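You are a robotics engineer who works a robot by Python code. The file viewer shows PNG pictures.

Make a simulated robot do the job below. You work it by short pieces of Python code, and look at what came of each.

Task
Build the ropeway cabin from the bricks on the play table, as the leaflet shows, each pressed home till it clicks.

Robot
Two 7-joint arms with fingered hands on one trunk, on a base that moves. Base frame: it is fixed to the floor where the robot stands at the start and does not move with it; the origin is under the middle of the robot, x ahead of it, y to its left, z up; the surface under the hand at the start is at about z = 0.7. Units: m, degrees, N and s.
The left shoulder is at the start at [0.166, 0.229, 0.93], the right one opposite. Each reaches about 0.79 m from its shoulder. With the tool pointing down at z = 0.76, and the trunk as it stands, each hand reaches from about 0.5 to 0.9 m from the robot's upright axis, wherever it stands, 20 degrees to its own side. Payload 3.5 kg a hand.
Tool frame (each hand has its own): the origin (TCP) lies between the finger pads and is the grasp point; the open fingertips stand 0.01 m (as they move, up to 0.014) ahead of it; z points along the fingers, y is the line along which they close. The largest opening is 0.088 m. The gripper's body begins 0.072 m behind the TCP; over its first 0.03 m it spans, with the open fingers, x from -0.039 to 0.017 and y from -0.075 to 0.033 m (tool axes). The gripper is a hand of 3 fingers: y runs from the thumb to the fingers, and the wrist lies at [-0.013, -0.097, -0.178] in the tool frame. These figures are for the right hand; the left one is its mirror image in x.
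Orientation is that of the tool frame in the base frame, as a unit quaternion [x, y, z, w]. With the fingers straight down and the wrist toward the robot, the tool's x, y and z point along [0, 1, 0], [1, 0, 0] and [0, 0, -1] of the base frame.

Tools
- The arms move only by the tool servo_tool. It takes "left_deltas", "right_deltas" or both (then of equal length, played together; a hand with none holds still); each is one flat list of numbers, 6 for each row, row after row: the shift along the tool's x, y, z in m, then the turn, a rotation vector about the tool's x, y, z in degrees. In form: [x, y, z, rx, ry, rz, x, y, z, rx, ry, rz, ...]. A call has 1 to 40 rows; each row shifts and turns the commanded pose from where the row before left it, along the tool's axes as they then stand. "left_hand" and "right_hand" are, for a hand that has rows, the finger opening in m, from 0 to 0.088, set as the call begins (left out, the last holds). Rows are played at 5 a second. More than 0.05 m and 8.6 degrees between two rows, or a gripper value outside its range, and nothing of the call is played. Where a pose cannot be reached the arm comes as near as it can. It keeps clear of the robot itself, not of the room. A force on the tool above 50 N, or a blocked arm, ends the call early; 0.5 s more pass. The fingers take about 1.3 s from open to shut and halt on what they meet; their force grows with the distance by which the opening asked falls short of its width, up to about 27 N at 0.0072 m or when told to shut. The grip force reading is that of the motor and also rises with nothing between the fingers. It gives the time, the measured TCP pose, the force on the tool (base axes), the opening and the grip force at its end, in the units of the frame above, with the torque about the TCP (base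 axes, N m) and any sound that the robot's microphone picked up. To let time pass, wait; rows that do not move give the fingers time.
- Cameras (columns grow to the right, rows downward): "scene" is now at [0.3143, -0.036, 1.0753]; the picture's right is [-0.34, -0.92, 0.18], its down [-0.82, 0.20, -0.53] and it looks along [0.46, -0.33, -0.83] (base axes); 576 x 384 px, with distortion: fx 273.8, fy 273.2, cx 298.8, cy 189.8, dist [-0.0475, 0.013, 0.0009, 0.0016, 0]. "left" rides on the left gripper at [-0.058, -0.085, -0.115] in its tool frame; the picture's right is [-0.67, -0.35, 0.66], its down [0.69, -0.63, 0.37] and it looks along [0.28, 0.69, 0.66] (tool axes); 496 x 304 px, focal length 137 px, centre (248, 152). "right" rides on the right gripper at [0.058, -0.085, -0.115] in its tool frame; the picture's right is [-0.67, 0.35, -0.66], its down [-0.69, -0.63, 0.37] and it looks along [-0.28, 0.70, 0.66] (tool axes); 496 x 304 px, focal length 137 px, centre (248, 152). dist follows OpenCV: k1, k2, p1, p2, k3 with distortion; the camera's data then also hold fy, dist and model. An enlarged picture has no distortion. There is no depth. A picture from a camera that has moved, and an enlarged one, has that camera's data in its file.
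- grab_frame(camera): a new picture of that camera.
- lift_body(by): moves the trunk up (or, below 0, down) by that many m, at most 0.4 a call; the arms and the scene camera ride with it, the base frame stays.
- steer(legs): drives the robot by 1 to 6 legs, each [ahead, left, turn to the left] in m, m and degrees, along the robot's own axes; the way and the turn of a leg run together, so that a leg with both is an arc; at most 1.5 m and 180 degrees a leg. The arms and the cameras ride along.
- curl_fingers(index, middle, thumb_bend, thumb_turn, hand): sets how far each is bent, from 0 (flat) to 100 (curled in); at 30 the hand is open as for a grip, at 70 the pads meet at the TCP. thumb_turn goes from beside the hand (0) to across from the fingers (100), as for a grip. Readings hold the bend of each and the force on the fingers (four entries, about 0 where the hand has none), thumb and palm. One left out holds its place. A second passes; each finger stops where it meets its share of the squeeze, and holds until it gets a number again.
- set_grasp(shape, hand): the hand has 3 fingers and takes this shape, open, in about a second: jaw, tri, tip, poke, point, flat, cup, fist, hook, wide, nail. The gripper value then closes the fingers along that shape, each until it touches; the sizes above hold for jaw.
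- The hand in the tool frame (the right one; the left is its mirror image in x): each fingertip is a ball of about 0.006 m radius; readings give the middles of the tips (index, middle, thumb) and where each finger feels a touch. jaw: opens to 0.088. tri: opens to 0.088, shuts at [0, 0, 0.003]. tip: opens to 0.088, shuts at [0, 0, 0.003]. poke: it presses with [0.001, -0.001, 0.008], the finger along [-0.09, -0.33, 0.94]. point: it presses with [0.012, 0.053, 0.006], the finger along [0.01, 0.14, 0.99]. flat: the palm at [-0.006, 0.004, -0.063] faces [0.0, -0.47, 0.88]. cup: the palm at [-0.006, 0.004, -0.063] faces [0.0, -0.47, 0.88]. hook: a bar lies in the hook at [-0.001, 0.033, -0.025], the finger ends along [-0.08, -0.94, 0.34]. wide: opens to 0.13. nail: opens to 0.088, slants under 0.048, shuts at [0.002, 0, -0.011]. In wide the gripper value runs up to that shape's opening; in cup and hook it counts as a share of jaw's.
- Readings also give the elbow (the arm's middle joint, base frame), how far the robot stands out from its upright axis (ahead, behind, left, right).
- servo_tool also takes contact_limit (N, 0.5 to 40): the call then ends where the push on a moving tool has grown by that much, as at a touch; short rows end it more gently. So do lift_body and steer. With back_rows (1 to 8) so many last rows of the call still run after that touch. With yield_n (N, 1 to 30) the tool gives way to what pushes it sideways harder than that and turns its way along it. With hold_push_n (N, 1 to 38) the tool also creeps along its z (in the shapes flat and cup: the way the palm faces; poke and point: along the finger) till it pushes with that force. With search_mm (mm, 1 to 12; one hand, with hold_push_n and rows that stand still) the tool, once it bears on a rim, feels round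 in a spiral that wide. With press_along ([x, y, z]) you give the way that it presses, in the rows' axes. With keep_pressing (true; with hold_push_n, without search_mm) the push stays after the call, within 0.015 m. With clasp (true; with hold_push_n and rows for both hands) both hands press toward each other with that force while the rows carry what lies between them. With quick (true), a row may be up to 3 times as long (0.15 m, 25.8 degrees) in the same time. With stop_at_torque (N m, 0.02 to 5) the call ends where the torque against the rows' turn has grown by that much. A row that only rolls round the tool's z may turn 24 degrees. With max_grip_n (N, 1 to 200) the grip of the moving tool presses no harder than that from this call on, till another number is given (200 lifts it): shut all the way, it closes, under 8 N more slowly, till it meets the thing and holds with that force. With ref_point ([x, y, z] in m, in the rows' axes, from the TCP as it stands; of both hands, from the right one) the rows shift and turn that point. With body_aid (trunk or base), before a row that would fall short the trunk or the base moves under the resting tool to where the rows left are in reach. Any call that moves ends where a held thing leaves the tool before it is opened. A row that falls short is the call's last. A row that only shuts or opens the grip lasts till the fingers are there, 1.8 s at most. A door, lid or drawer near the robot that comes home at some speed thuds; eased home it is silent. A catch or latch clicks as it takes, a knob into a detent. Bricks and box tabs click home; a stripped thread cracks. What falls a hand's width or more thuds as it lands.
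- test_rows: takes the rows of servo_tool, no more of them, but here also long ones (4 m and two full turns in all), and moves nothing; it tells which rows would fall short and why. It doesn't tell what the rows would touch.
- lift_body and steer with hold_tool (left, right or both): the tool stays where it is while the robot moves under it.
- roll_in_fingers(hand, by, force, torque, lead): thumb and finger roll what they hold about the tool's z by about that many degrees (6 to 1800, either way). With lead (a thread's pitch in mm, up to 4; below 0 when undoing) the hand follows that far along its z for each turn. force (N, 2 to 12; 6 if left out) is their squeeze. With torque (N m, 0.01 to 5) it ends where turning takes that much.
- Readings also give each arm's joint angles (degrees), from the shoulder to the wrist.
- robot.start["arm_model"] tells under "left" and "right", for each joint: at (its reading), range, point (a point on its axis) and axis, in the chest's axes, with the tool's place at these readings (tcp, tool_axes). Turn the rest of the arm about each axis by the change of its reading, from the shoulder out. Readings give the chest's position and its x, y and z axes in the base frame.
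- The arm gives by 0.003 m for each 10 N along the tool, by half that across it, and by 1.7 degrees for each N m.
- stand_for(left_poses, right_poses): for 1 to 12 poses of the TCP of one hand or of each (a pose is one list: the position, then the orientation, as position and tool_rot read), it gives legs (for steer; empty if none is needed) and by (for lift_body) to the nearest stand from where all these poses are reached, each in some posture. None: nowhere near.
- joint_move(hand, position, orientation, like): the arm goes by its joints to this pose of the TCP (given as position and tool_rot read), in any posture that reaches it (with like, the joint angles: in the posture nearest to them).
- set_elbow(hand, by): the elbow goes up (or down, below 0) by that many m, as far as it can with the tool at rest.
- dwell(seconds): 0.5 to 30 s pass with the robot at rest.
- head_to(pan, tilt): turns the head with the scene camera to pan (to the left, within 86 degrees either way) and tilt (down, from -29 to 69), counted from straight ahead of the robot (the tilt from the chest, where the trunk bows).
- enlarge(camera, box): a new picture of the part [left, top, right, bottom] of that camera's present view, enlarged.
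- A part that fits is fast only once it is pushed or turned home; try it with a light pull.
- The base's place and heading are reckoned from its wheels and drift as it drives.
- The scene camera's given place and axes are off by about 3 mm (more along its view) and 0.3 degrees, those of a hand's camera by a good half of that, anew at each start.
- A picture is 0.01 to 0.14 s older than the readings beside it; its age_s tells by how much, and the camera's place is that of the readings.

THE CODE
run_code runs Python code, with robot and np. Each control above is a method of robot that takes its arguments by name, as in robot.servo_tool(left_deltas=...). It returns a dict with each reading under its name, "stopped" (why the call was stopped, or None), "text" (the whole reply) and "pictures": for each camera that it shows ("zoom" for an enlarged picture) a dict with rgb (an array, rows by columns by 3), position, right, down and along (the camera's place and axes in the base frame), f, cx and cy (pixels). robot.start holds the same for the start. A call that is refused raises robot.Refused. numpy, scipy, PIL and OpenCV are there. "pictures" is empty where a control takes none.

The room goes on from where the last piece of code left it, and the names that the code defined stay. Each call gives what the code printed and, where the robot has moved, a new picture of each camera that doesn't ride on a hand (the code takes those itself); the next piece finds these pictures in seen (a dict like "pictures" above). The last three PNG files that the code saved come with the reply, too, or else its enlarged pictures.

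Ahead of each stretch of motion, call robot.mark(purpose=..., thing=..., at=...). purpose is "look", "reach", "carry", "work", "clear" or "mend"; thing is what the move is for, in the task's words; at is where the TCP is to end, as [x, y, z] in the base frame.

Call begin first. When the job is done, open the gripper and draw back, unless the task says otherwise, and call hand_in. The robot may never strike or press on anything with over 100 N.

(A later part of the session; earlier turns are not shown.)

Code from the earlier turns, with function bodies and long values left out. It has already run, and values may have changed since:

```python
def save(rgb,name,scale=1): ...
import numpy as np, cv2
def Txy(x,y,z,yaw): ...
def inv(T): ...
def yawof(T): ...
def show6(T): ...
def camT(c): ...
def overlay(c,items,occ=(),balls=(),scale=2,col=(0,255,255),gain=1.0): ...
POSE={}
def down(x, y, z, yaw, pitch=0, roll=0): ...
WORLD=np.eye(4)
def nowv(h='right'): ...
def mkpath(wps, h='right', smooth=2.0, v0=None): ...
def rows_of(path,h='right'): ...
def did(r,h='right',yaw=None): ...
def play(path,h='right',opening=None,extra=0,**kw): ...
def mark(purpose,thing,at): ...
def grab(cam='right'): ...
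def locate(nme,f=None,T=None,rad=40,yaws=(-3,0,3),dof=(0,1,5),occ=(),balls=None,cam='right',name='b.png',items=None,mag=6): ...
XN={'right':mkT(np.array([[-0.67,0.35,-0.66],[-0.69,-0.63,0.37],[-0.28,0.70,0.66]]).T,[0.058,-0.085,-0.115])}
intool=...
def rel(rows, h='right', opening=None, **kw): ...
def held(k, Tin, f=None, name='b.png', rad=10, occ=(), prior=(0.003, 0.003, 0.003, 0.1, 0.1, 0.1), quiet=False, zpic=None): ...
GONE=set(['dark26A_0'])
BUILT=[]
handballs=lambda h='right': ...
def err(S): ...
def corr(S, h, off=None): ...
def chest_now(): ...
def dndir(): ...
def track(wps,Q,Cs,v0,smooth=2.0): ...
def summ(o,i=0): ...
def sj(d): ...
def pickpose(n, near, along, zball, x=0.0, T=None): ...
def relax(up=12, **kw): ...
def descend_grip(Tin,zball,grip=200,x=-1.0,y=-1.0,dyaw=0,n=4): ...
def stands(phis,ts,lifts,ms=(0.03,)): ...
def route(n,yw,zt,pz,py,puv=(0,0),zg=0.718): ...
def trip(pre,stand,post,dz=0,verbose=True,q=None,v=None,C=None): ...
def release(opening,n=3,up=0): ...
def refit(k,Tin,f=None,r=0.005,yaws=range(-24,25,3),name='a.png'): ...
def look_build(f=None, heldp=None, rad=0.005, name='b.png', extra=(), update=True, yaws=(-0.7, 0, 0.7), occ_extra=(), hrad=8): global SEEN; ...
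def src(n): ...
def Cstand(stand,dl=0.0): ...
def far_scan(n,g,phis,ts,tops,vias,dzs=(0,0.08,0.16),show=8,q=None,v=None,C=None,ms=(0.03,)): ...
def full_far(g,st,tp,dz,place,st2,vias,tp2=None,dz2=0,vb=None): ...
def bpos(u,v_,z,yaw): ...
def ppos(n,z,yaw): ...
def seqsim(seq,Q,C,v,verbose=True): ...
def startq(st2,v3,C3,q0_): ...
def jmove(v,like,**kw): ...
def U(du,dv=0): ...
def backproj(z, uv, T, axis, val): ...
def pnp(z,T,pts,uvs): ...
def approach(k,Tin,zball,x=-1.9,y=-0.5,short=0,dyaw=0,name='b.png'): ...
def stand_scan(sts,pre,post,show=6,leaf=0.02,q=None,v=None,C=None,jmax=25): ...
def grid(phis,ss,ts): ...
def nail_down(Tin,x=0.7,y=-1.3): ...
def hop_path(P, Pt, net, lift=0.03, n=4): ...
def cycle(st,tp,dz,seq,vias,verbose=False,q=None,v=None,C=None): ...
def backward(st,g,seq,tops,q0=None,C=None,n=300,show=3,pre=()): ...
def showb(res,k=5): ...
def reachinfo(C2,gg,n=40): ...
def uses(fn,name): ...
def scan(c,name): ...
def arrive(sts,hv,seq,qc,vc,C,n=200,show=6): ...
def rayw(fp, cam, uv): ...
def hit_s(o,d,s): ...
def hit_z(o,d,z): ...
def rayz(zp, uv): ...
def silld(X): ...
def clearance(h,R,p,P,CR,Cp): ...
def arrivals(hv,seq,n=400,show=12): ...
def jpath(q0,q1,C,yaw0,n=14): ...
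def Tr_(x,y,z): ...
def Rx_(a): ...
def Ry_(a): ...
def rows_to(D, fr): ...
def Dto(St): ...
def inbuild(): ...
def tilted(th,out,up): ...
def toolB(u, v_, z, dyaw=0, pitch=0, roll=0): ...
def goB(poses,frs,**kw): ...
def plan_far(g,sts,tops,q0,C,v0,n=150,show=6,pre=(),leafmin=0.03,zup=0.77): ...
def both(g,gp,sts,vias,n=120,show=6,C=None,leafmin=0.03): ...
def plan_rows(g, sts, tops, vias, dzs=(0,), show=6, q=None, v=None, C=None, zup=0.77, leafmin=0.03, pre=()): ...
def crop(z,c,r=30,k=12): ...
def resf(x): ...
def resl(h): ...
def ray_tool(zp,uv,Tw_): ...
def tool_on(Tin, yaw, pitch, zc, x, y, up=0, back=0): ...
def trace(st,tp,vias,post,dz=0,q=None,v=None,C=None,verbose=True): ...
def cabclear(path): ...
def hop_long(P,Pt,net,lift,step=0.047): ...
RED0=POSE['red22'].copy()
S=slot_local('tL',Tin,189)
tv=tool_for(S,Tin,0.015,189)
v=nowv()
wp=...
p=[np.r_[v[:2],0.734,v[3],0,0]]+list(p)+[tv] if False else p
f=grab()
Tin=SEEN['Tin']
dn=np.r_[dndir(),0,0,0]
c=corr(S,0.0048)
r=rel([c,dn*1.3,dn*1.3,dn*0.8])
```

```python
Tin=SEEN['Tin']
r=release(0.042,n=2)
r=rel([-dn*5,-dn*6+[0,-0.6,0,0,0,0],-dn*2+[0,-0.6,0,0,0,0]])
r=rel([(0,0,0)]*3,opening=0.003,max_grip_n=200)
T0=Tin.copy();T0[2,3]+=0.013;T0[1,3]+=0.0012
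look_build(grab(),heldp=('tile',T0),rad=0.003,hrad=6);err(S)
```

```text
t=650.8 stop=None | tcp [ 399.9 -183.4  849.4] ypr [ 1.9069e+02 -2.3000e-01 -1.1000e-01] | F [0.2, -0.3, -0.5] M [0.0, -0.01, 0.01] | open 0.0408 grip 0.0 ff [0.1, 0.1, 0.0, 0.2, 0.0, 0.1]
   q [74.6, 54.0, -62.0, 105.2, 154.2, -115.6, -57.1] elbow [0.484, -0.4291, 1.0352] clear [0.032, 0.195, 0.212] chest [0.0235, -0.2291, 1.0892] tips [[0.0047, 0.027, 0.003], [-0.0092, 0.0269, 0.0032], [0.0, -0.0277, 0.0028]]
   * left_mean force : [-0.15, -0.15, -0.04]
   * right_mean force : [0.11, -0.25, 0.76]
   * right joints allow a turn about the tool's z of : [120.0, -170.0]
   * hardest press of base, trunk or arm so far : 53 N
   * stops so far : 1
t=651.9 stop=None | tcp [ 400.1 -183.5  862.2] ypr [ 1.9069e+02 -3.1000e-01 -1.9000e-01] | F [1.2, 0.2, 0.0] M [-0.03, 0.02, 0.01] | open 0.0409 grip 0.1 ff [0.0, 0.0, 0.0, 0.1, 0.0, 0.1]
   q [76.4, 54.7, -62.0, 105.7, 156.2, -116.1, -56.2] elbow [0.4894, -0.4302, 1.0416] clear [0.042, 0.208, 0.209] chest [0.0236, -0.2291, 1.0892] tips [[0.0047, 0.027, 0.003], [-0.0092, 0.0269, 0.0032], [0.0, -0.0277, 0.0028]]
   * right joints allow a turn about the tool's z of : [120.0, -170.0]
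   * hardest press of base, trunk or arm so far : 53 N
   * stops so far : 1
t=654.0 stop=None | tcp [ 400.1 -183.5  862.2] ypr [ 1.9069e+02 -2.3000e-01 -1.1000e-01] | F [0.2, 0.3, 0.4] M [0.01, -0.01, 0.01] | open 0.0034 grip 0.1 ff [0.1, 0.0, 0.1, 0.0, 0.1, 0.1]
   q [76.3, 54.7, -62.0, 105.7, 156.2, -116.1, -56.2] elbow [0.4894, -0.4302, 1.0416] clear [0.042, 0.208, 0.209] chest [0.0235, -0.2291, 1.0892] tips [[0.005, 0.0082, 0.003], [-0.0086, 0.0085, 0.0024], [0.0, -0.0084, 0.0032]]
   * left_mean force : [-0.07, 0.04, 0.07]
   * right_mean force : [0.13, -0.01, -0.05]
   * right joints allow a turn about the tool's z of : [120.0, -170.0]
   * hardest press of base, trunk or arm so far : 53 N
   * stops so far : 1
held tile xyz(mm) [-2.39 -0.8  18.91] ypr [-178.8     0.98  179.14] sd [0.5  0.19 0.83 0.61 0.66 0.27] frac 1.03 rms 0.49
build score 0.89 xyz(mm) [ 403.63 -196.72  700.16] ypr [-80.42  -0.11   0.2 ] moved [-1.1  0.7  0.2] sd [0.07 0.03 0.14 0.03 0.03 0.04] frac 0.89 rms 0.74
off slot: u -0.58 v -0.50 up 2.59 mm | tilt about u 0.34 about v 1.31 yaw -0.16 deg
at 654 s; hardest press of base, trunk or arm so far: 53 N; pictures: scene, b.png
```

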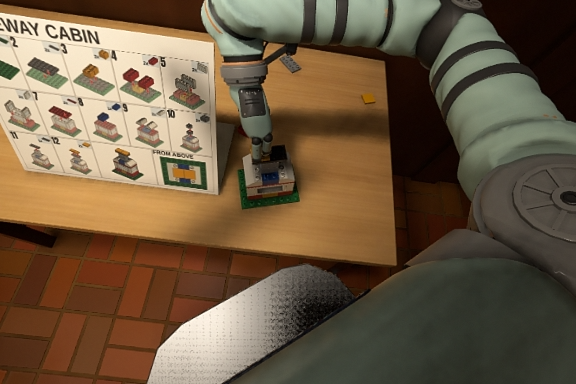

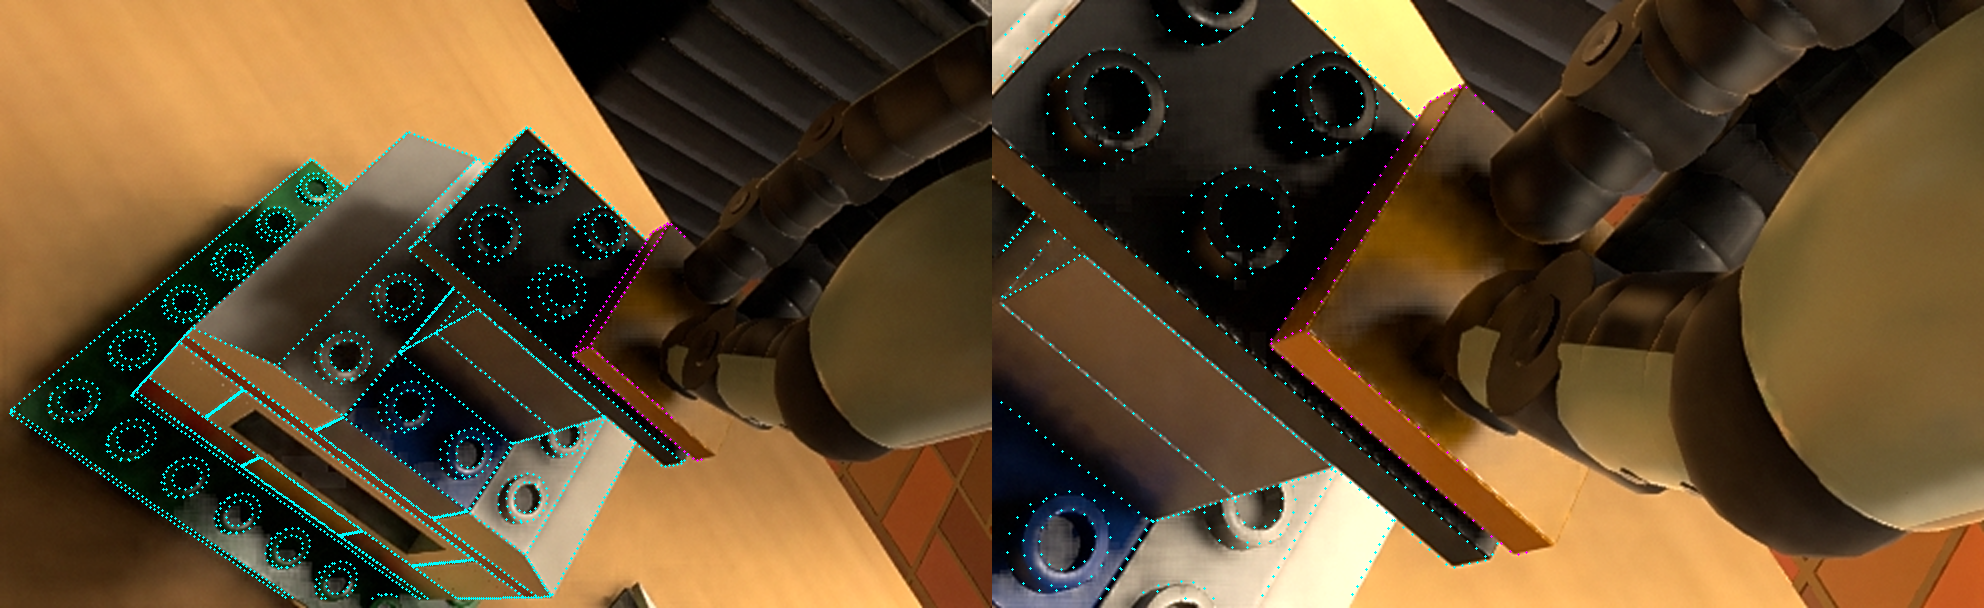

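```python
r=rel([dn*3+[0.3,-0.5,0,0,0,0]]+[dn*3]*4,opening=0.003,contact_limit=20)
T0=SEEN['Tin'].copy();T0[2,3]=0.0145
look_build(grab(),heldp=('tile',T0),rad=0.003,hrad=6);err(S)
```

```text
t=655.6 stop=stopped in row 5 (right hand): the force on the tool changed by as much as was asked; the commanded pose now lies on the row's line, as far along as the tool got | tcp [ 402.1 -182.1  857.2] ypr [ 1.9044e+02 -3.1000e-01 -1.9000e-01] | F [0.9, 0.6, 2.6] M [-0.02, -0.02, -0.01] | open 0.0030 grip 0.0 ff [0.3, 0.5, 0.0, 0.1, 1.4, 0.0]
   q [75.9, 54.5, -62.0, 105.2, 155.6, -116.0, -56.6] elbow [0.4884, -0.4317, 1.0428] clear [0.037, 0.203, 0.212] chest [0.0237, -0.229, 1.089] tips [[0.0053, 0.0073, 0.0029], [-0.009, 0.0069, 0.0032], [-0.001, -0.0087, 0.0023]]
   * right_touch : [[0.0092, 0.0084, 0.0097], [-0.0065, 0.0058, 0.0102], [0.0015, -0.0102, 0.0091]]
   * right joints allow a turn about the tool's z of : [120.0, -170.0]
   * heard : click
   * hardest press of base, trunk or arm so far : 53 N
   * stops so far : 1
   * stopped in row 5 (right hand) : the force on the tool changed by as much as was asked; the commanded pose now lies on the row's line, as far along as the tool got
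held tile xyz(mm) [-1.99  1.15 17.41] ypr [-178.89    1.19  179.07] sd [0.77 0.26 1.2  0.8  0.71 0.3 ] frac 1.04 rms 0.41
build score 0.95 xyz(mm) [ 404.08 -197.34  701.17] ypr [-80.45  -0.23   0.18] moved [ 0.4 -0.6  1.2] sd [0.08 0.03 0.14 0.03 0.03 0.04] frac 0.89 rms 0.72
off slot: u -0.50 v -0.16 up -0.39 mm | tilt about u 0.48 about v 1.54 yaw -0.25 deg
at 656 s; hardest press of base, trunk or arm so far: 53 N; pictures: scene, b.png
```

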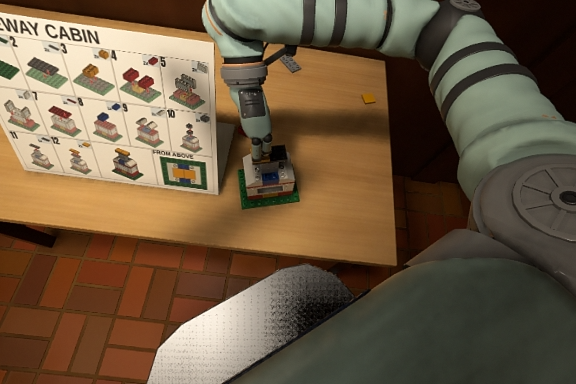

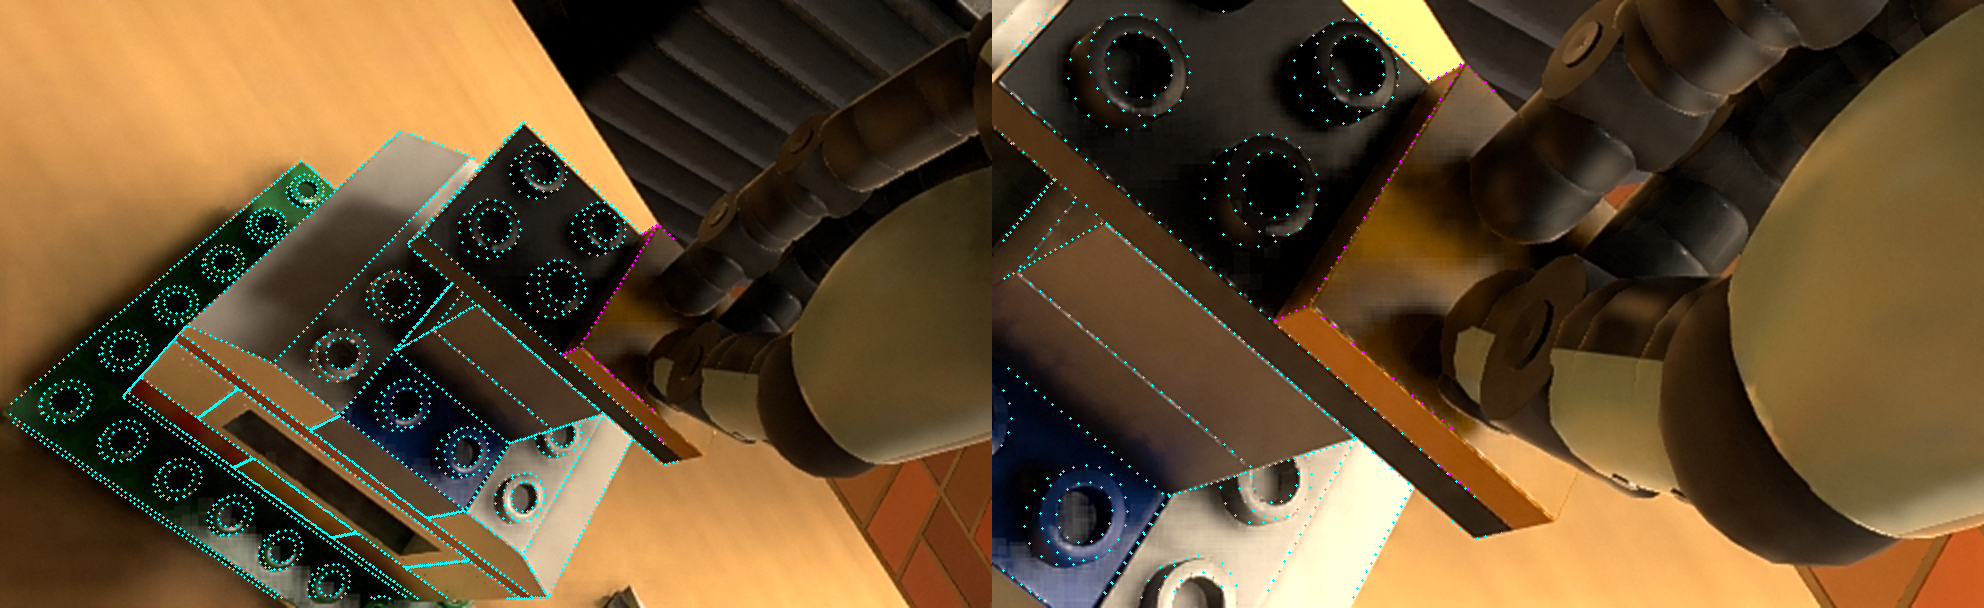

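```python
BUILT.append('tL') if isinstance(BUILT,list) else BUILT.add('tL')
GONE.append('tileA') if isinstance(GONE,list) else GONE.add('tileA')
fs=grab('scene')
Tb_,zb=locate('tileB',f=fs,cam='scene',rad=30,balls=(),name='a.png')
v=nowv();C,q=chest_now();A=POSE['tileB']
for y in (103.9,193.9):
    wp=[tuple(v[:4]+[0,0,0.012,0]),(0.43,-0.20,0.878,188),(0.50,-0.27,0.868,189+(y-189)*0.3),(0.64,-0.43,0.79,189+(y-189)*0.87),(A[0,3],A[1,3],0.74,y)]
    o,p=track(wp,q[None],C[None],v);print(y,len(p),summ(o),cabclear(p).round(3))
    o2,p2=track([(A[0,3],A[1,3],0.695,y),(0.56,-0.235,0.697,160),(0.552,-0.146,0.735,170)],o['Q'],C[None],p[-1]);print('   ',summ(o2),cabclear(p2).min())
```

```text
tileB score 1.11 xyz(mm) [ 677.97 -471.02  700.  ] ypr [13.78  0.    0.  ] shift [-0.9  0.4  0. ] frac 0.98 rms 0.69 
   6dof xyz(mm) [ 689.39 -476.65  687.85] ypr [13.83 -0.43 -0.11] sd [3.62 1.82 3.85 0.59 0.65 0.5 ] 0.32
103.9 14 err 0.000 leaf 0.041 self 0.214 wall 0.052 mar 4 j4 23 jump 12 q [ 52.  69. -51.  37. 159. -97. -79.] elbow z 1.01 [-0.014 -0.004  0.008  0.027  0.048  0.068  0.094  0.117  0.145  0.176
  0.209  0.237  0.255  0.263]
    err 0.000 leaf 0.061 self 0.191 wall 0.042 mar 6 j4 17 jump 9 q [  74.   37.  -65.   50.  147. -114.  -80.] elbow z 0.99 0.053310478552129795
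193.9 12 err 0.015 leaf 0.041 self 0.208 wall 0.031 mar 1 j4 -6 jump 35 q [  63.   62.  -52.   43.  143. -148. -114.] elbow z 1.01 [-0.014 -0.004  0.014  0.048  0.08   0.112  0.148  0.185  0.221  0.25
  0.271  0.278]
    err 0.117 leaf 0.055 self 0.155 wall 0.033 mar 10 j4 -11 jump 32 q [  82.   14.    7.    3.   84. -135.  -91.] elbow z 1.01 0.05313315135828167
at 656 s; hardest press of base, trunk or arm so far: 53 N; pictures: a.png
```

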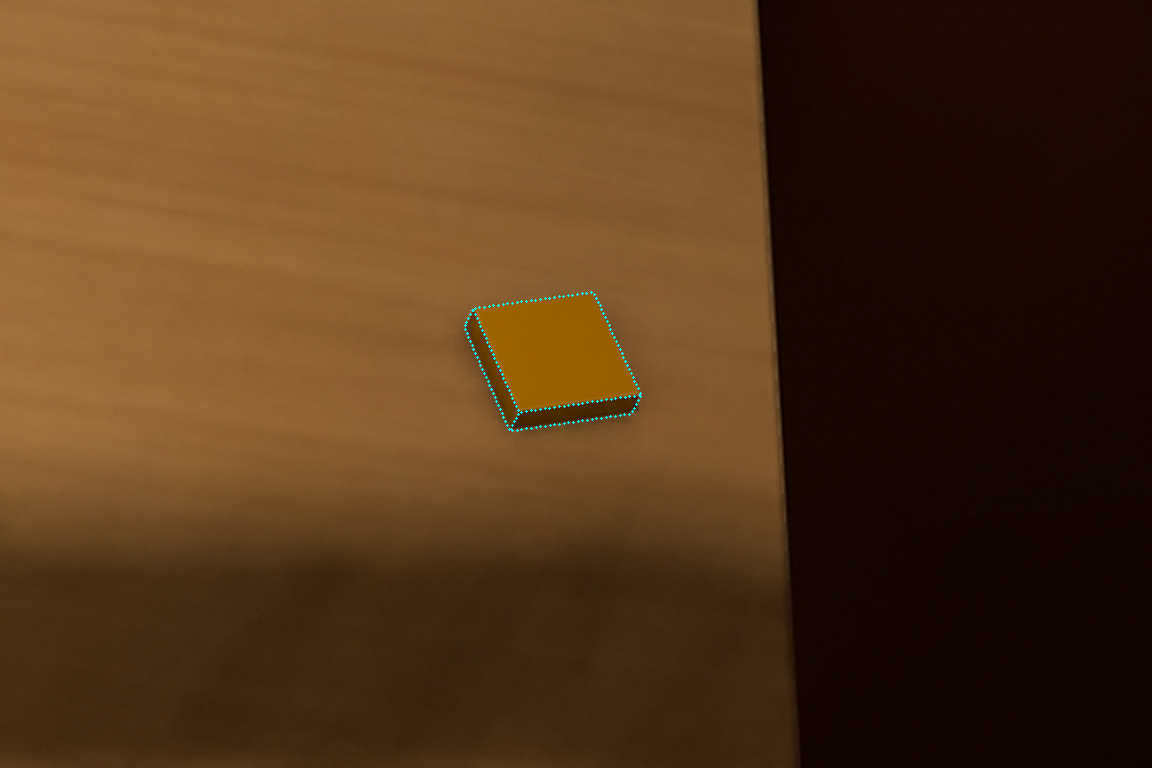

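```python
y=103.85
hv=np.r_[A[:3,3]-down(0,0,0,y)[:3,:3]@[0.0002,-0.001,0],y,0,0];hv[2]=0.738
wp=[v+[0,0,0.011,0,0,0],np.r_[0.43,-0.198,0.878,184,0,0],np.r_[0.50,-0.265,0.862,152,0,0],np.r_[0.635,-0.425,0.785,108,0,0],hv]
o,p=track(wp,q[None],C[None],v);print(len(p),summ(o),cabclear(p).round(3))
t=robot.test_rows(right_deltas=rows_of(list(p)+[hv-[0,0,0.043,0,0,0]]))['text'];print(t)
if 'every row is in reach' in t and o['tab'][0]>0.03 and o['leaf'][0]>0.03:
    mark('reach','second yellow tile',[hv[0],hv[1],0.696])
    r=play(p)
    robot.set_grasp(shape='nail',hand='right')
    f=grab();save(f['rgb'],'a.png');T,z=locate('tileB',f=f,rad=25,name='b.png');print(show6(intool(T,z)))
```

```text
15 err 0.001 leaf 0.041 self 0.214 wall 0.061 mar 6 j4 23 jump 13 q [ 51.  69. -50.  37. 158. -97. -79.] elbow z 1.00 [-0.015 -0.006  0.004  0.012  0.028  0.04   0.058  0.086  0.11   0.14
  0.174  0.209  0.236  0.254  0.262]
every row is in reach
right fingertips at the last pose, as now bent (base frame): [[0.677, -0.453, 0.693], [0.691, -0.449, 0.693], [0.687, -0.466, 0.694]]
t=659.2 stop=None | tcp [ 678.1 -473.8  738.7] ypr [104.01   0.16  -0.33] | F [-0.2, -0.3, 0.4] M [0.0, 0.01, -0.01] | open 0.0040 grip 0.0 ff [0.0, 0.0, 0.1, 0.0, 0.1, 0.0]
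   q [47.0, 67.2, -36.9, 38.9, 148.9, -100.3, -75.4] elbow [0.4379, -0.5485, 0.9999] clear [0.373, 0.066, 0.242] chest [0.024, -0.2299, 1.0899] tips [[0.0047, 0.0083, 0.003], [-0.0092, 0.0083, 0.0028], [-0.0001, -0.0081, 0.0024]]
   * right joints allow a turn about the tool's z of : [60.0, -10.0]
   * hardest press of base, trunk or arm so far : 53 N
   * stops so far : 1
tileB score 0.94 xyz(mm) [ 679.98 -468.66  700.  ] ypr [13.73  0.    0.  ] shift [1.1 2.7 0. ] frac 0.98 rms 0.53 
   6dof xyz(mm) [ 680.22 -468.3   699.27] ypr [13.56 -0.62 -0.41] sd [0.11 0.31 0.51 0.45 0.5  0.23] 0.32
xyz(mm) [-3.    4.68 40.66] ypr [179.76  -0.32 179.93]
at 661 s; hardest press of base, trunk or arm so far: 53 N; pictures: scene, a.png, b.png
```

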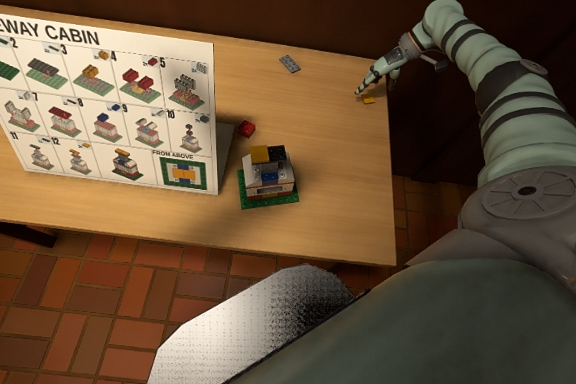

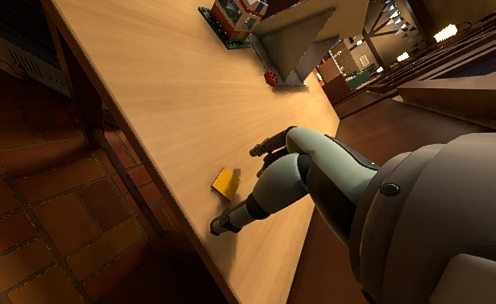

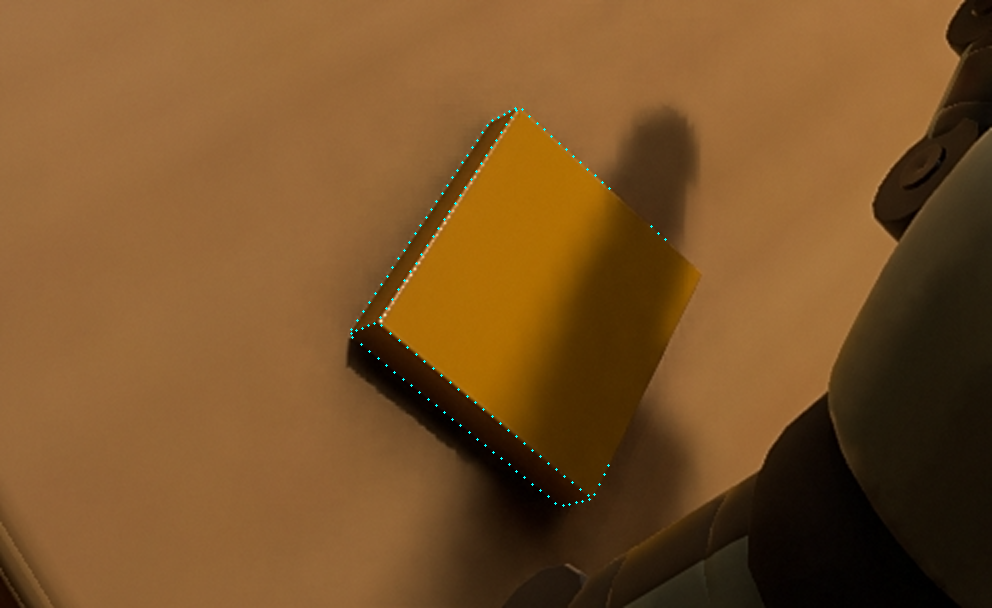

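```python
POSE['tileB']=T;Tin=intool(T,z)
fs=grab('scene');Tr,zr=locate('red22',f=fs,cam='scene',rad=30,balls=(),name='a.png');print('red offset',((Tr-RED0)[:2,3]*1000).round(1))
d=np.array([Tin[0,3]*1000-0.3,Tin[1,3]*1000+1.0,Tin[2,3]*1000-13])
r=rel([d*[0.3,0.3,0.2],d*[0.4,0.4,0.3],d*[0.3,0.3,0.3],d*[0,0,0.2]],opening=0.042)
f=grab();T,z=locate('tileB',f=f,rad=15,name='b.png');POSE['tileB']=T;Tin=intool(T,z);print(show6(Tin),show6(intool(z['fit6'],z)))
```

```text
red22 score 0.84 xyz(mm) [ 551.03 -144.48  700.  ] ypr [60.24  0.    0.  ] shift [-1.9  2.7  0. ] frac 0.94 rms 0.52 
   6dof xyz(mm) [ 554.36 -144.07  695.64] ypr [60.19 -0.1  -0.41] sd [1.09 0.16 1.48 0.37 0.39 0.29] 0.44
red offset [-4.7 30.9]
t=666.3 stop=None | tcp [ 679.2 -468.   711.7] ypr [103.43   0.16  -0.33] | F [-0.9, 0.7, -0.7] M [-0.01, -0.02, -0.01] | open 0.0411 grip 0.1 ff [0.0, 0.1, 0.0, 0.0, 0.0, 0.1]
   q [48.4, 61.2, -32.5, 30.9, 143.1, -101.6, -78.1] elbow [0.4443, -0.5255, 0.98] clear [0.366, 0.058, 0.234] chest [0.0242, -0.2298, 1.0896] tips [[0.0009, 0.0268, -0.0113], [-0.0064, -0.0023, -0.0401], [-0.0003, -0.027, -0.0104]]
   * right joints allow a turn about the tool's z of : [60.0, 0.0]
   * hardest press of base, trunk or arm so far : 53 N
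   * stops so far : 1
tileB score 1.14 xyz(mm) [ 679.31 -468.41  700.  ] ypr [13.63  0.    0.  ] shift [-0.7  0.3  0. ] frac 0.98 rms 0.44 
   6dof xyz(mm) [ 679.45 -468.25  699.79] ypr [13.58 -0.76 -0.29] sd [0.13 0.4  0.55 0.49 0.44 0.2 ] 0.36
xyz(mm) [ 0.8  -1.33 13.82] ypr [179.86  -0.27 179.97] xyz(mm) [ 0.63 -1.21 14.04] ypr [179.91   0.49 179.67]
at 666 s; hardest press of base, trunk or arm so far: 53 N; pictures: scene, a.png, b.png
```

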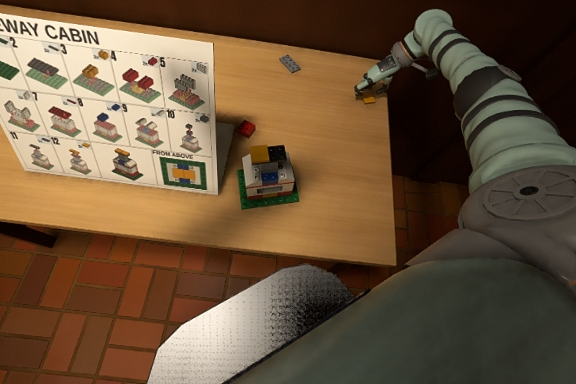

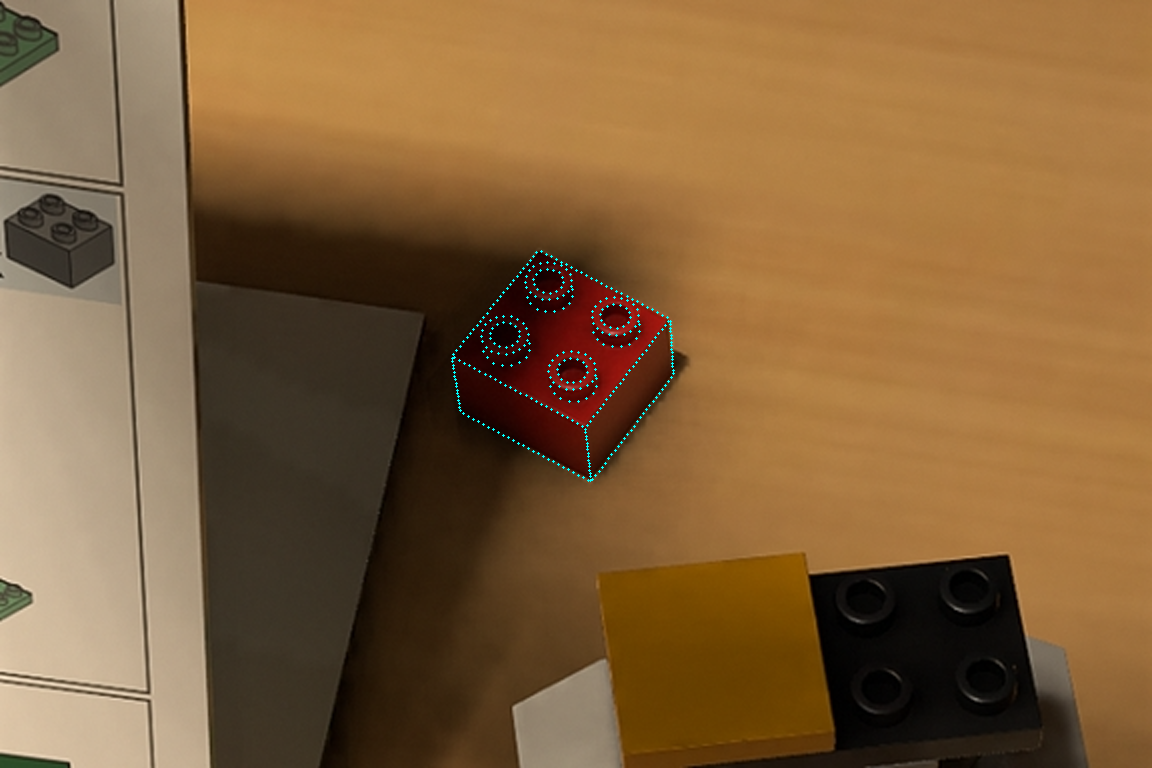

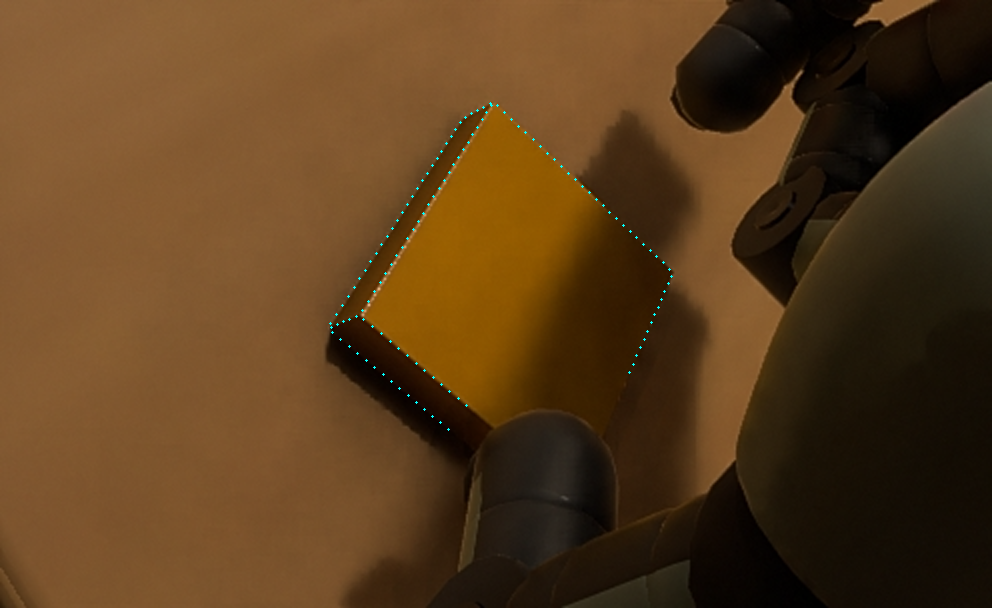

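```python
r=nail_down(Tin,x=0.3,y=-1.0)
v=nowv();e=np.array([0.557,-0.222,v[2],151,0,0])
hp=[]
for k,ky,z_ in ((0.02,0.02,0.003),(0.11,0.12,0.005),(0.26,0.27,0.005),(0.43,0.43,0.005),(0.60,0.59,0.005),(0.77,0.75,0.005),(0.91,0.89,0.005),(0.98,0.97,0.004),(1,1,0.003)):
    w=v+(e-v)*k;w[3]=v[3]+(e[3]-v[3])*ky;w[2]=v[2]+z_;hp.append(w)
rw=rows_of(hp);t=robot.test_rows(right_deltas=rw)['text'];print(t)
if 'every row is in reach' in t:
    mark('carry','second yellow tile',[0.551,-0.143,0.723])
    r=rel([(0,0,0)]*3,opening=0,max_grip_n=4,hold_push_n=3)
    r=did(robot.servo_tool(right_deltas=rw),'right')
    f=grab();fs=grab('scene')
    save(f['rgb'],'a.png')
```

```text
t=667.0 stop=None | tcp [ 680.4 -467.4  698.9] ypr [ 1.0343e+02 -8.0000e-02 -2.4000e-01] | F [0.2, 0.0, 0.7] M [-0.01, -0.01, -0.02] | open 0.0411 grip 0.1 ff [0.0, 0.1, 0.1, 0.0, 0.0, 0.0]
   q [50.5, 58.2, -32.6, 24.1, 142.0, -102.3, -81.7] elbow [0.4475, -0.5108, 0.9751] clear [0.352, 0.045, 0.23] chest [0.0244, -0.2297, 1.0896] tips [[0.0009, 0.0268, -0.0113], [-0.0064, -0.0023, -0.0401], [-0.0003, -0.027, -0.0104]]
   * right joints allow a turn about the tool's z of : [60.0, 0.0]
   * hardest press of base, trunk or arm so far : 53 N
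   * stops so far : 1
t=668.0 stop=stopped in row 3 (right hand): the force on the tool changed by as much as was asked; the commanded pose now lies on the row's line, as far along as the tool got | tcp [ 680.4 -465.9  695.4] ypr [ 1.0343e+02  3.0000e-02 -2.3000e-01] | F [-0.1, 0.2, 0.4] M [0.05, 0.03, 0.01] | open 0.0411 grip 0.1 ff [0.1, 0.0, 0.0, 0.1, 0.1, 0.0]
   q [51.3, 57.5, -32.7, 22.5, 141.6, -102.6, -82.3] elbow [0.4499, -0.5057, 0.9771] clear [0.348, 0.041, 0.229] chest [0.0244, -0.2298, 1.0896] tips [[0.0009, 0.0268, -0.0113], [-0.0064, -0.0023, -0.0401], [0.0002, -0.0284, -0.0114]]
   * right joints allow a turn about the tool's z of : [60.0, 0.0]
   * hardest press of base, trunk or arm so far : 53 N
   * stops so far : 1
   * stopped in row 3 (right hand) : the force on the tool changed by as much as was asked; the commanded pose now lies on the row's line, as far along as the tool got
every row is in reach
right fingertips at the last pose, as now bent (base frame): [[0.531, -0.2, 0.709], [0.562, -0.207, 0.738], [0.581, -0.224, 0.709]]
t=670.0 stop=None | tcp [ 680.7 -465.8  695. ] ypr [ 1.0343e+02 -8.0000e-02 -2.4000e-01] | F [-1.2, -0.9, 2.8] M [0.03, 0.02, 0.0] | open 0.0269 grip 3.6 ff [6.6, 0.0, 0.0, 0.1, 5.6, 0.0]
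   q [52.2, 56.9, -32.8, 20.4, 141.5, -103.2, -83.1] elbow [0.4525, -0.5001, 0.9748] clear [0.343, 0.041, 0.228] chest [0.0237, -0.2296, 1.0896] tips [[0.0016, 0.0186, -0.0115], [-0.0065, -0.0035, -0.0462], [0.0013, -0.0204, -0.0109]]
   * left_mean force : [0.2, 0.18, -0.14]
   * right_mean force : [0.4, -0.59, 3.45]
   * right_touch : [[0.0021, 0.0152, -0.0081], None, [0.0013, -0.0173, -0.0101]]
   * right joints allow a turn about the tool's z of : [60.0, 0.0]
   * hardest press of base, trunk or arm so far : 53 N
   * stops so far : 1
t=672.3 stop=None | tcp [ 553.2 -223.   699.8] ypr [1.512e+02 3.500e-01 8.000e-02] | F [0.9, -1.2, 5.2] M [0.0, -0.02, 0.02] | open 0.0264 grip 4.1 ff [5.9, 0.0, 0.0, 0.0, 6.7, 0.0]
   q [54.8, 46.6, -44.9, 65.3, 133.0, -106.8, -70.1] elbow [0.4498, -0.449, 0.9434] clear [0.121, 0.046, 0.209] chest [0.0223, -0.2296, 1.0897] tips [[0.0016, 0.0186, -0.0115], [-0.0065, -0.0035, -0.0462], [0.0019, -0.0211, -0.011]]
   * right_touch : [[-0.0009, 0.0151, -0.0065], None, [-0.0012, -0.017, -0.0062]]
   * right joints allow a turn about the tool's z of : [240.0, -150.0]
   * hardest press of base, trunk or arm so far : 53 N
   * stops so far : 1
at 672 s; hardest press of base, trunk or arm so far: 53 N; pictures: scene, a.png
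```

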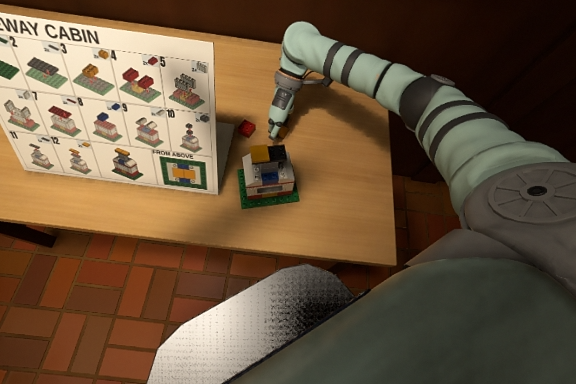

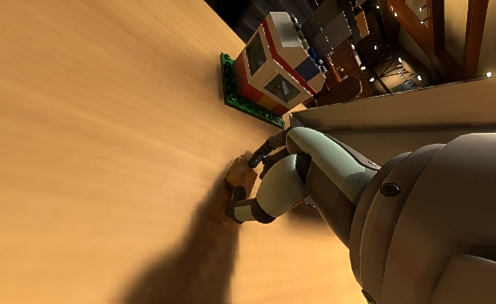

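```python
T0=Tin.copy();T0[:3,3]=[0.0,-0.001,0.001]
Tin,z=held('tile',T0,f=f,rad=8)
Tw=inv(WORLD)@camT(f)@inv(XN['right']);print('tile',show6(Tw@Tin),'tool',show6(Tw))
Tr,zr=locate('red22',f=fs,cam='scene',T=Tr,rad=30,balls=(),name=None)
Ts,zs_=locate('tileB',f=fs,cam='scene',T=Txy((Tw@Tin)[0,3],(Tw@Tin)[1,3],0.7,yawof(Tw@Tin)),rad=30,name='a.png')
```

```text
held tile xyz(mm) [ 1.34 -0.49  1.22] ypr [ 178.71   -0.   -179.42] sd [0.31 0.45 0.64 0.67 0.6  0.32] frac 0.98 rms 0.71
tile xyz(mm) [ 552.33 -224.59  699.53] ypr [62.52  0.07  0.45] tool xyz(mm) [ 552.53 -223.18  700.74] ypr [-1.1876e+02 -6.0000e-02 -1.7987e+02]
red22 score 0.88 xyz(mm) [ 551.02 -144.42  700.  ] ypr [60.29  0.    0.  ] shift [-0.   0.1  0. ] frac 0.93 rms 0.48 
   6dof xyz(mm) [ 554.43 -143.98  695.54] ypr [60.22 -0.14 -0.35] sd [1.05 0.16 1.43 0.36 0.39 0.29] 0.39
tileB score 0.63 xyz(mm) [ 551.65 -228.3   700.  ] ypr [63.05  0.    0.  ] shift [-0.7 -3.7  0. ] frac 0.76 rms 0.59 
   6dof xyz(mm) [ 566.62 -229.61  680.15] ypr [62.89 -3.21 -3.22] sd [11.36  1.14 16.06  2.77  2.72  1.06] 0.45
at 672 s; hardest press of base, trunk or arm so far: 53 N; pictures: b.png, a.png
```

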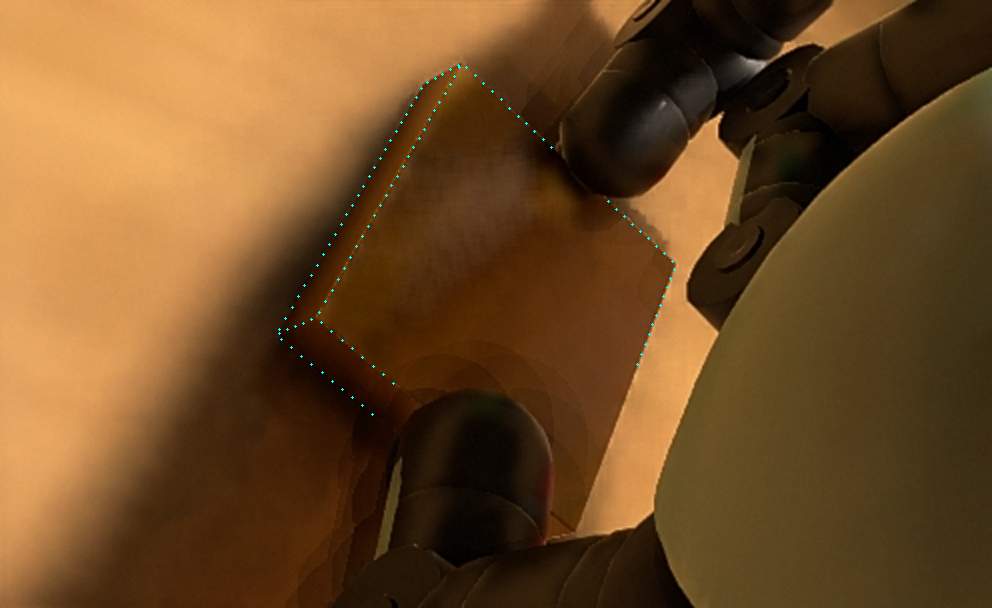

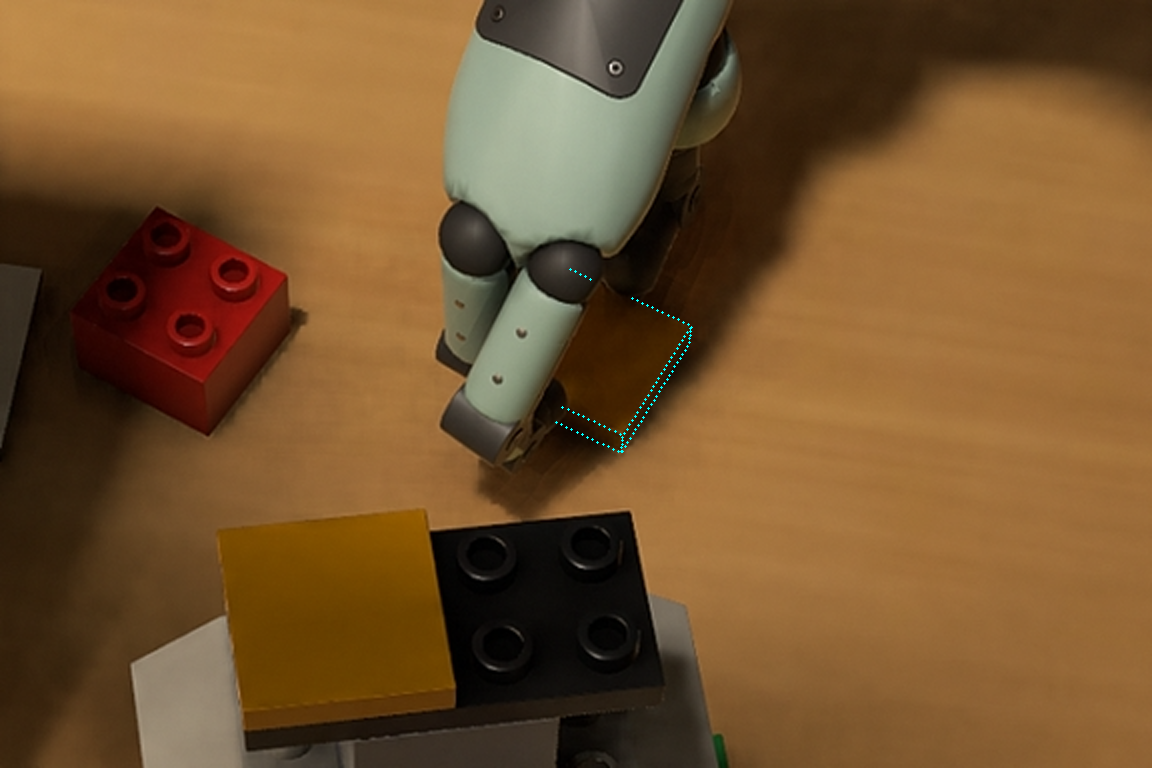

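```python
POSE['red22']=Tr
r=rel([(0.3,0,-1.0,0,0,-0.6),(0.5,0.3,0,0,0,-0.7)],opening=0.039)
r=rel([(0,0,1.5)]*5,contact_limit=1.2)
v=nowv();e=v+np.array([-0.0003,0.082,0,173.3-v[3],0,0])
hp=[]
for k,ky,z_ in ((0,0,0.011),(0.15,0.2,0.028),(0.58,0.55,0.039),(0.93,0.9,0.039),(1,1,0.033),(1,1,0.0275)):
    w=v+(e-v)*k;w[3]=v[3]+(e[3]-v[3])*ky;w[2]=v[2]+z_;hp.append(w)
rw=rows_of(hp);print(v)
if v[2]<0.6975:
    r=rel([(0,0,0)]*3,opening=0,max_grip_n=4,hold_push_n=3)
    r=did(robot.servo_tool(right_deltas=rw),'right')
    if r['right_ft_force'][2]<1.5: r=rel([(0,0,1.5)]*4,contact_limit=1.2)
    f=grab()
    Tb=Txy(0.5515,-0.142,0.7235,83.3)
    T,z=locate('tileB',f=f,T=Tb,rad=20,name=None)
    save(overlay(z,[('tile',z['fit6'])],(),handballs(),gain=1.8)['rgb'],'a.png')
    r=robot.enlarge(camera='scene',box=[215,100,285,150]);save(r['pictures']['zoom']['rgb'],'b.png')
```

```text
t=673.7 stop=None | tcp [ 554.7 -223.3  697.4] ypr [ 1.5243e+02 -2.0000e-02  2.6000e-01] | F [0.8, 0.8, -0.2] M [-0.02, 0.01, 0.0] | open 0.0397 grip 0.0 ff [0.0, 0.1, 0.0, 0.0, 0.0, 0.0]
   q [55.3, 46.1, -45.1, 64.1, 133.4, -107.8, -71.1] elbow [0.4496, -0.4444, 0.9393] clear [0.123, 0.043, 0.208] chest [0.0228, -0.2291, 1.0896] tips [[0.001, 0.025, -0.0111], [-0.0073, -0.0034, -0.0401], [0.0005, -0.0271, -0.0111]]
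   * right joints allow a turn about the tool's z of : [240.0, -150.0]
   * hardest press of base, trunk or arm so far : 53 N
   * stops so far : 1
t=674.9 stop=stopped in row 3 (right hand): the force on the tool changed by as much as was asked; the commanded pose now lies on the row's line, as far along as the tool got | tcp [ 554.7 -222.6  696. ] ypr [ 1.5243e+02 -2.0000e-02  2.6000e-01] | F [0.3, -0.2, 0.2] M [0.0, -0.03, -0.02] | open 0.0399 grip 0.0 ff [0.2, 0.0, 0.1, 0.0, 0.0, 0.0]
   q [55.2, 46.0, -45.1, 63.9, 133.2, -107.7, -71.3] elbow [0.4525, -0.4451, 0.9412] clear [0.123, 0.042, 0.208] chest [0.0228, -0.2292, 1.0896] tips [[0.0016, 0.0261, -0.0113], [-0.0073, -0.0034, -0.0401], [0.0005, -0.0271, -0.0111]]
   * right joints allow a turn about the tool's z of : [240.0, -150.0]
   * hardest press of base, trunk or arm so far : 53 N
   * stops so far : 1
   * stopped in row 3 (right hand) : the force on the tool changed by as much as was asked; the commanded pose now lies on the row's line, as far along as the tool got
[ 5.54727235e-01 -2.22571213e-01  6.96000000e-01  1.52434345e+02
 -2.33714415e-02  2.55136543e-01]
t=676.6 stop=None | tcp [ 554.8 -222.8  695.7] ypr [ 1.5243e+02 -2.0000e-02  2.6000e-01] | F [0.9, -0.5, 4.4] M [0.0, 0.05, 0.01] | open 0.0262 grip 3.9 ff [8.6, 0.0, 0.1, 0.0, 5.9, 0.0]
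   q [55.2, 45.8, -45.1, 63.5, 133.2, -107.8, -71.5] elbow [0.4504, -0.4447, 0.9425] clear [0.123, 0.042, 0.207] chest [0.0222, -0.2294, 1.0897] tips [[0.001, 0.0195, -0.0097], [-0.0077, -0.0031, -0.046], [0.0001, -0.0218, -0.0109]]
   * left_mean force : [-0.08, -0.06, 0.38]
   * right_mean force : [0.59, -0.24, 3.59]
   * right_touch : [[0.0017, 0.016, -0.0079], None, [0.0013, -0.0167, -0.0094]]
   * right joints allow a turn about the tool's z of : [240.0, -150.0]
   * hardest press of base, trunk or arm so far : 53 N
   * stops so far : 1
t=678.1 stop=None | tcp [ 553.  -140.4  722.8] ypr [1.7357e+02 9.0000e-02 2.4000e-01] | F [0.1, 1.5, 6.0] M [-0.02, 0.1, 0.02] | open 0.0259 grip 4.0 ff [7.4, 0.0, 0.0, 0.1, 5.8, 0.0]
   q [71.0, 29.8, -50.9, 42.7, 137.8, -124.8, -78.7] elbow [0.4552, -0.3285, 0.9673] clear [0.066, 0.069, 0.178] chest [0.0222, -0.2285, 1.0894] tips [[0.0014, 0.0189, -0.0108], [-0.0077, -0.0031, -0.046], [0.0001, -0.0218, -0.0109]]
   * right_touch : [[0.0001, 0.0151, -0.0064], None, [-0.0006, -0.0168, -0.0054]]
   * right joints allow a turn about the tool's z of : [250.0, -140.0]
   * hardest press of base, trunk or arm so far : 53 N
   * stops so far : 1
tileB score 1.07 xyz(mm) [ 553.24 -141.5   723.5 ] ypr [83.31  0.    0.  ] shift [1.7 0.5 0. ] frac 0.94 rms 0.71 
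   6dof xyz(mm) [ 552.32 -140.93  721.86] ypr [83.49  0.61 -0.35] sd [0.48 0.31 0.64 0.57 0.62 0.28] 0.42
at 678 s; hardest press of base, trunk or arm so far: 53 N; pictures: scene, a.png, b.png
```

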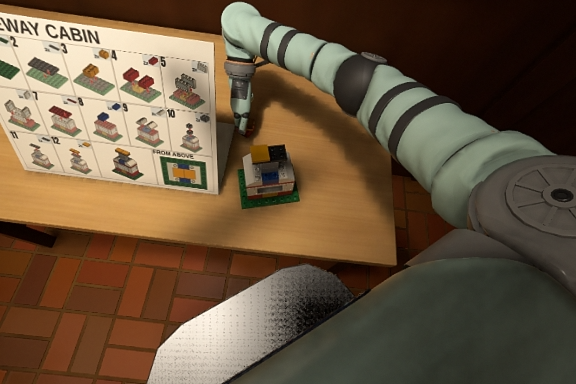

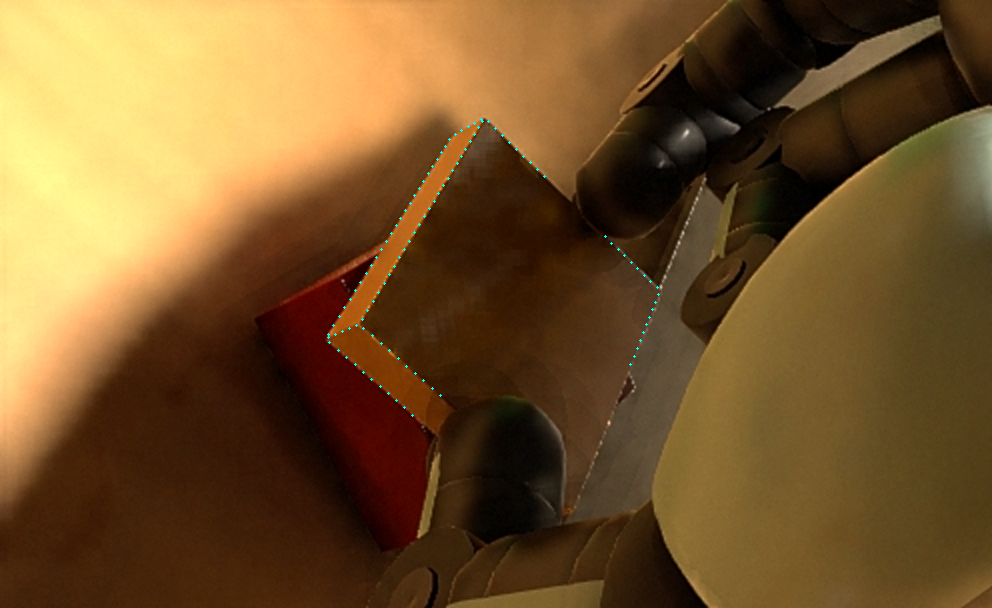

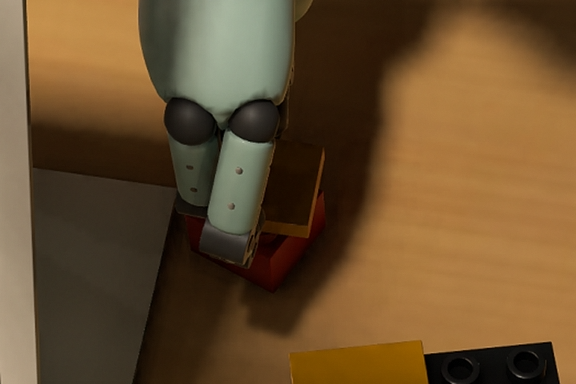

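```python
POSE['tileB']=T
mark('reach','second yellow tile',nowv()[:3]+[0,0,0.007])
r=rel([(0,0,-0.8),(0,0,-0.5),(0,0,-2),(0.8,0,-10),(0.8,0,-12),(0,0,-5)],opening=0.044)
robot.set_grasp(shape='jaw',hand='right')
f=grab();T,z=locate('tileB',f=f,rad=15,name='b.png');POSE['tileB']=T;Tin=intool(z['fit6'],z);print(show6(Tin),show6(intool(T,z)))
```

```text
t=681.5 stop=None | tcp [ 553.2 -139.8  750.4] ypr [1.7348e+02 2.5000e-01 7.0000e-02] | F [0.5, -1.1, 0.0] M [0.04, -0.01, -0.03] | open 0.0428 grip 0.1 ff [0.0, 0.0, 0.1, 0.0, 0.0, 0.0]
   q [71.7, 33.4, -51.0, 49.2, 141.9, -127.1, -72.8] elbow [0.4627, -0.3433, 0.9758] clear [0.053, 0.096, 0.186] chest [0.0237, -0.2288, 1.0873] tips [[-0.0003, 0.0283, -0.0095], [-0.0067, -0.0036, -0.0405], [0.0001, -0.0285, -0.0105]]
   * right joints allow a turn about the tool's z of : [250.0, -140.0]
   * hardest press of base, trunk or arm so far : 53 N
   * stops so far : 1
tileB score 1.05 xyz(mm) [ 554.76 -143.24  723.5 ] ypr [82.95  0.    0.  ] shift [ 1.5 -1.7  0. ] frac 0.97 rms 0.57 
   6dof xyz(mm) [ 554.19 -142.88  722.5 ] ypr [83.12  0.22  0.9 ] sd [0.27 0.21 0.54 0.48 0.58 0.23] 0.44
xyz(mm) [ 0.55 -1.07 29.05] ypr [-1.7970e+02 -9.0000e-02 -1.7909e+02] xyz(mm) [ 0.85 -1.68 28.06] ypr [-1.7953e+02  1.3000e-01 -1.7999e+02]
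at 682 s; hardest press of base, trunk or arm so far: 53 N; pictures: scene, b.png
```

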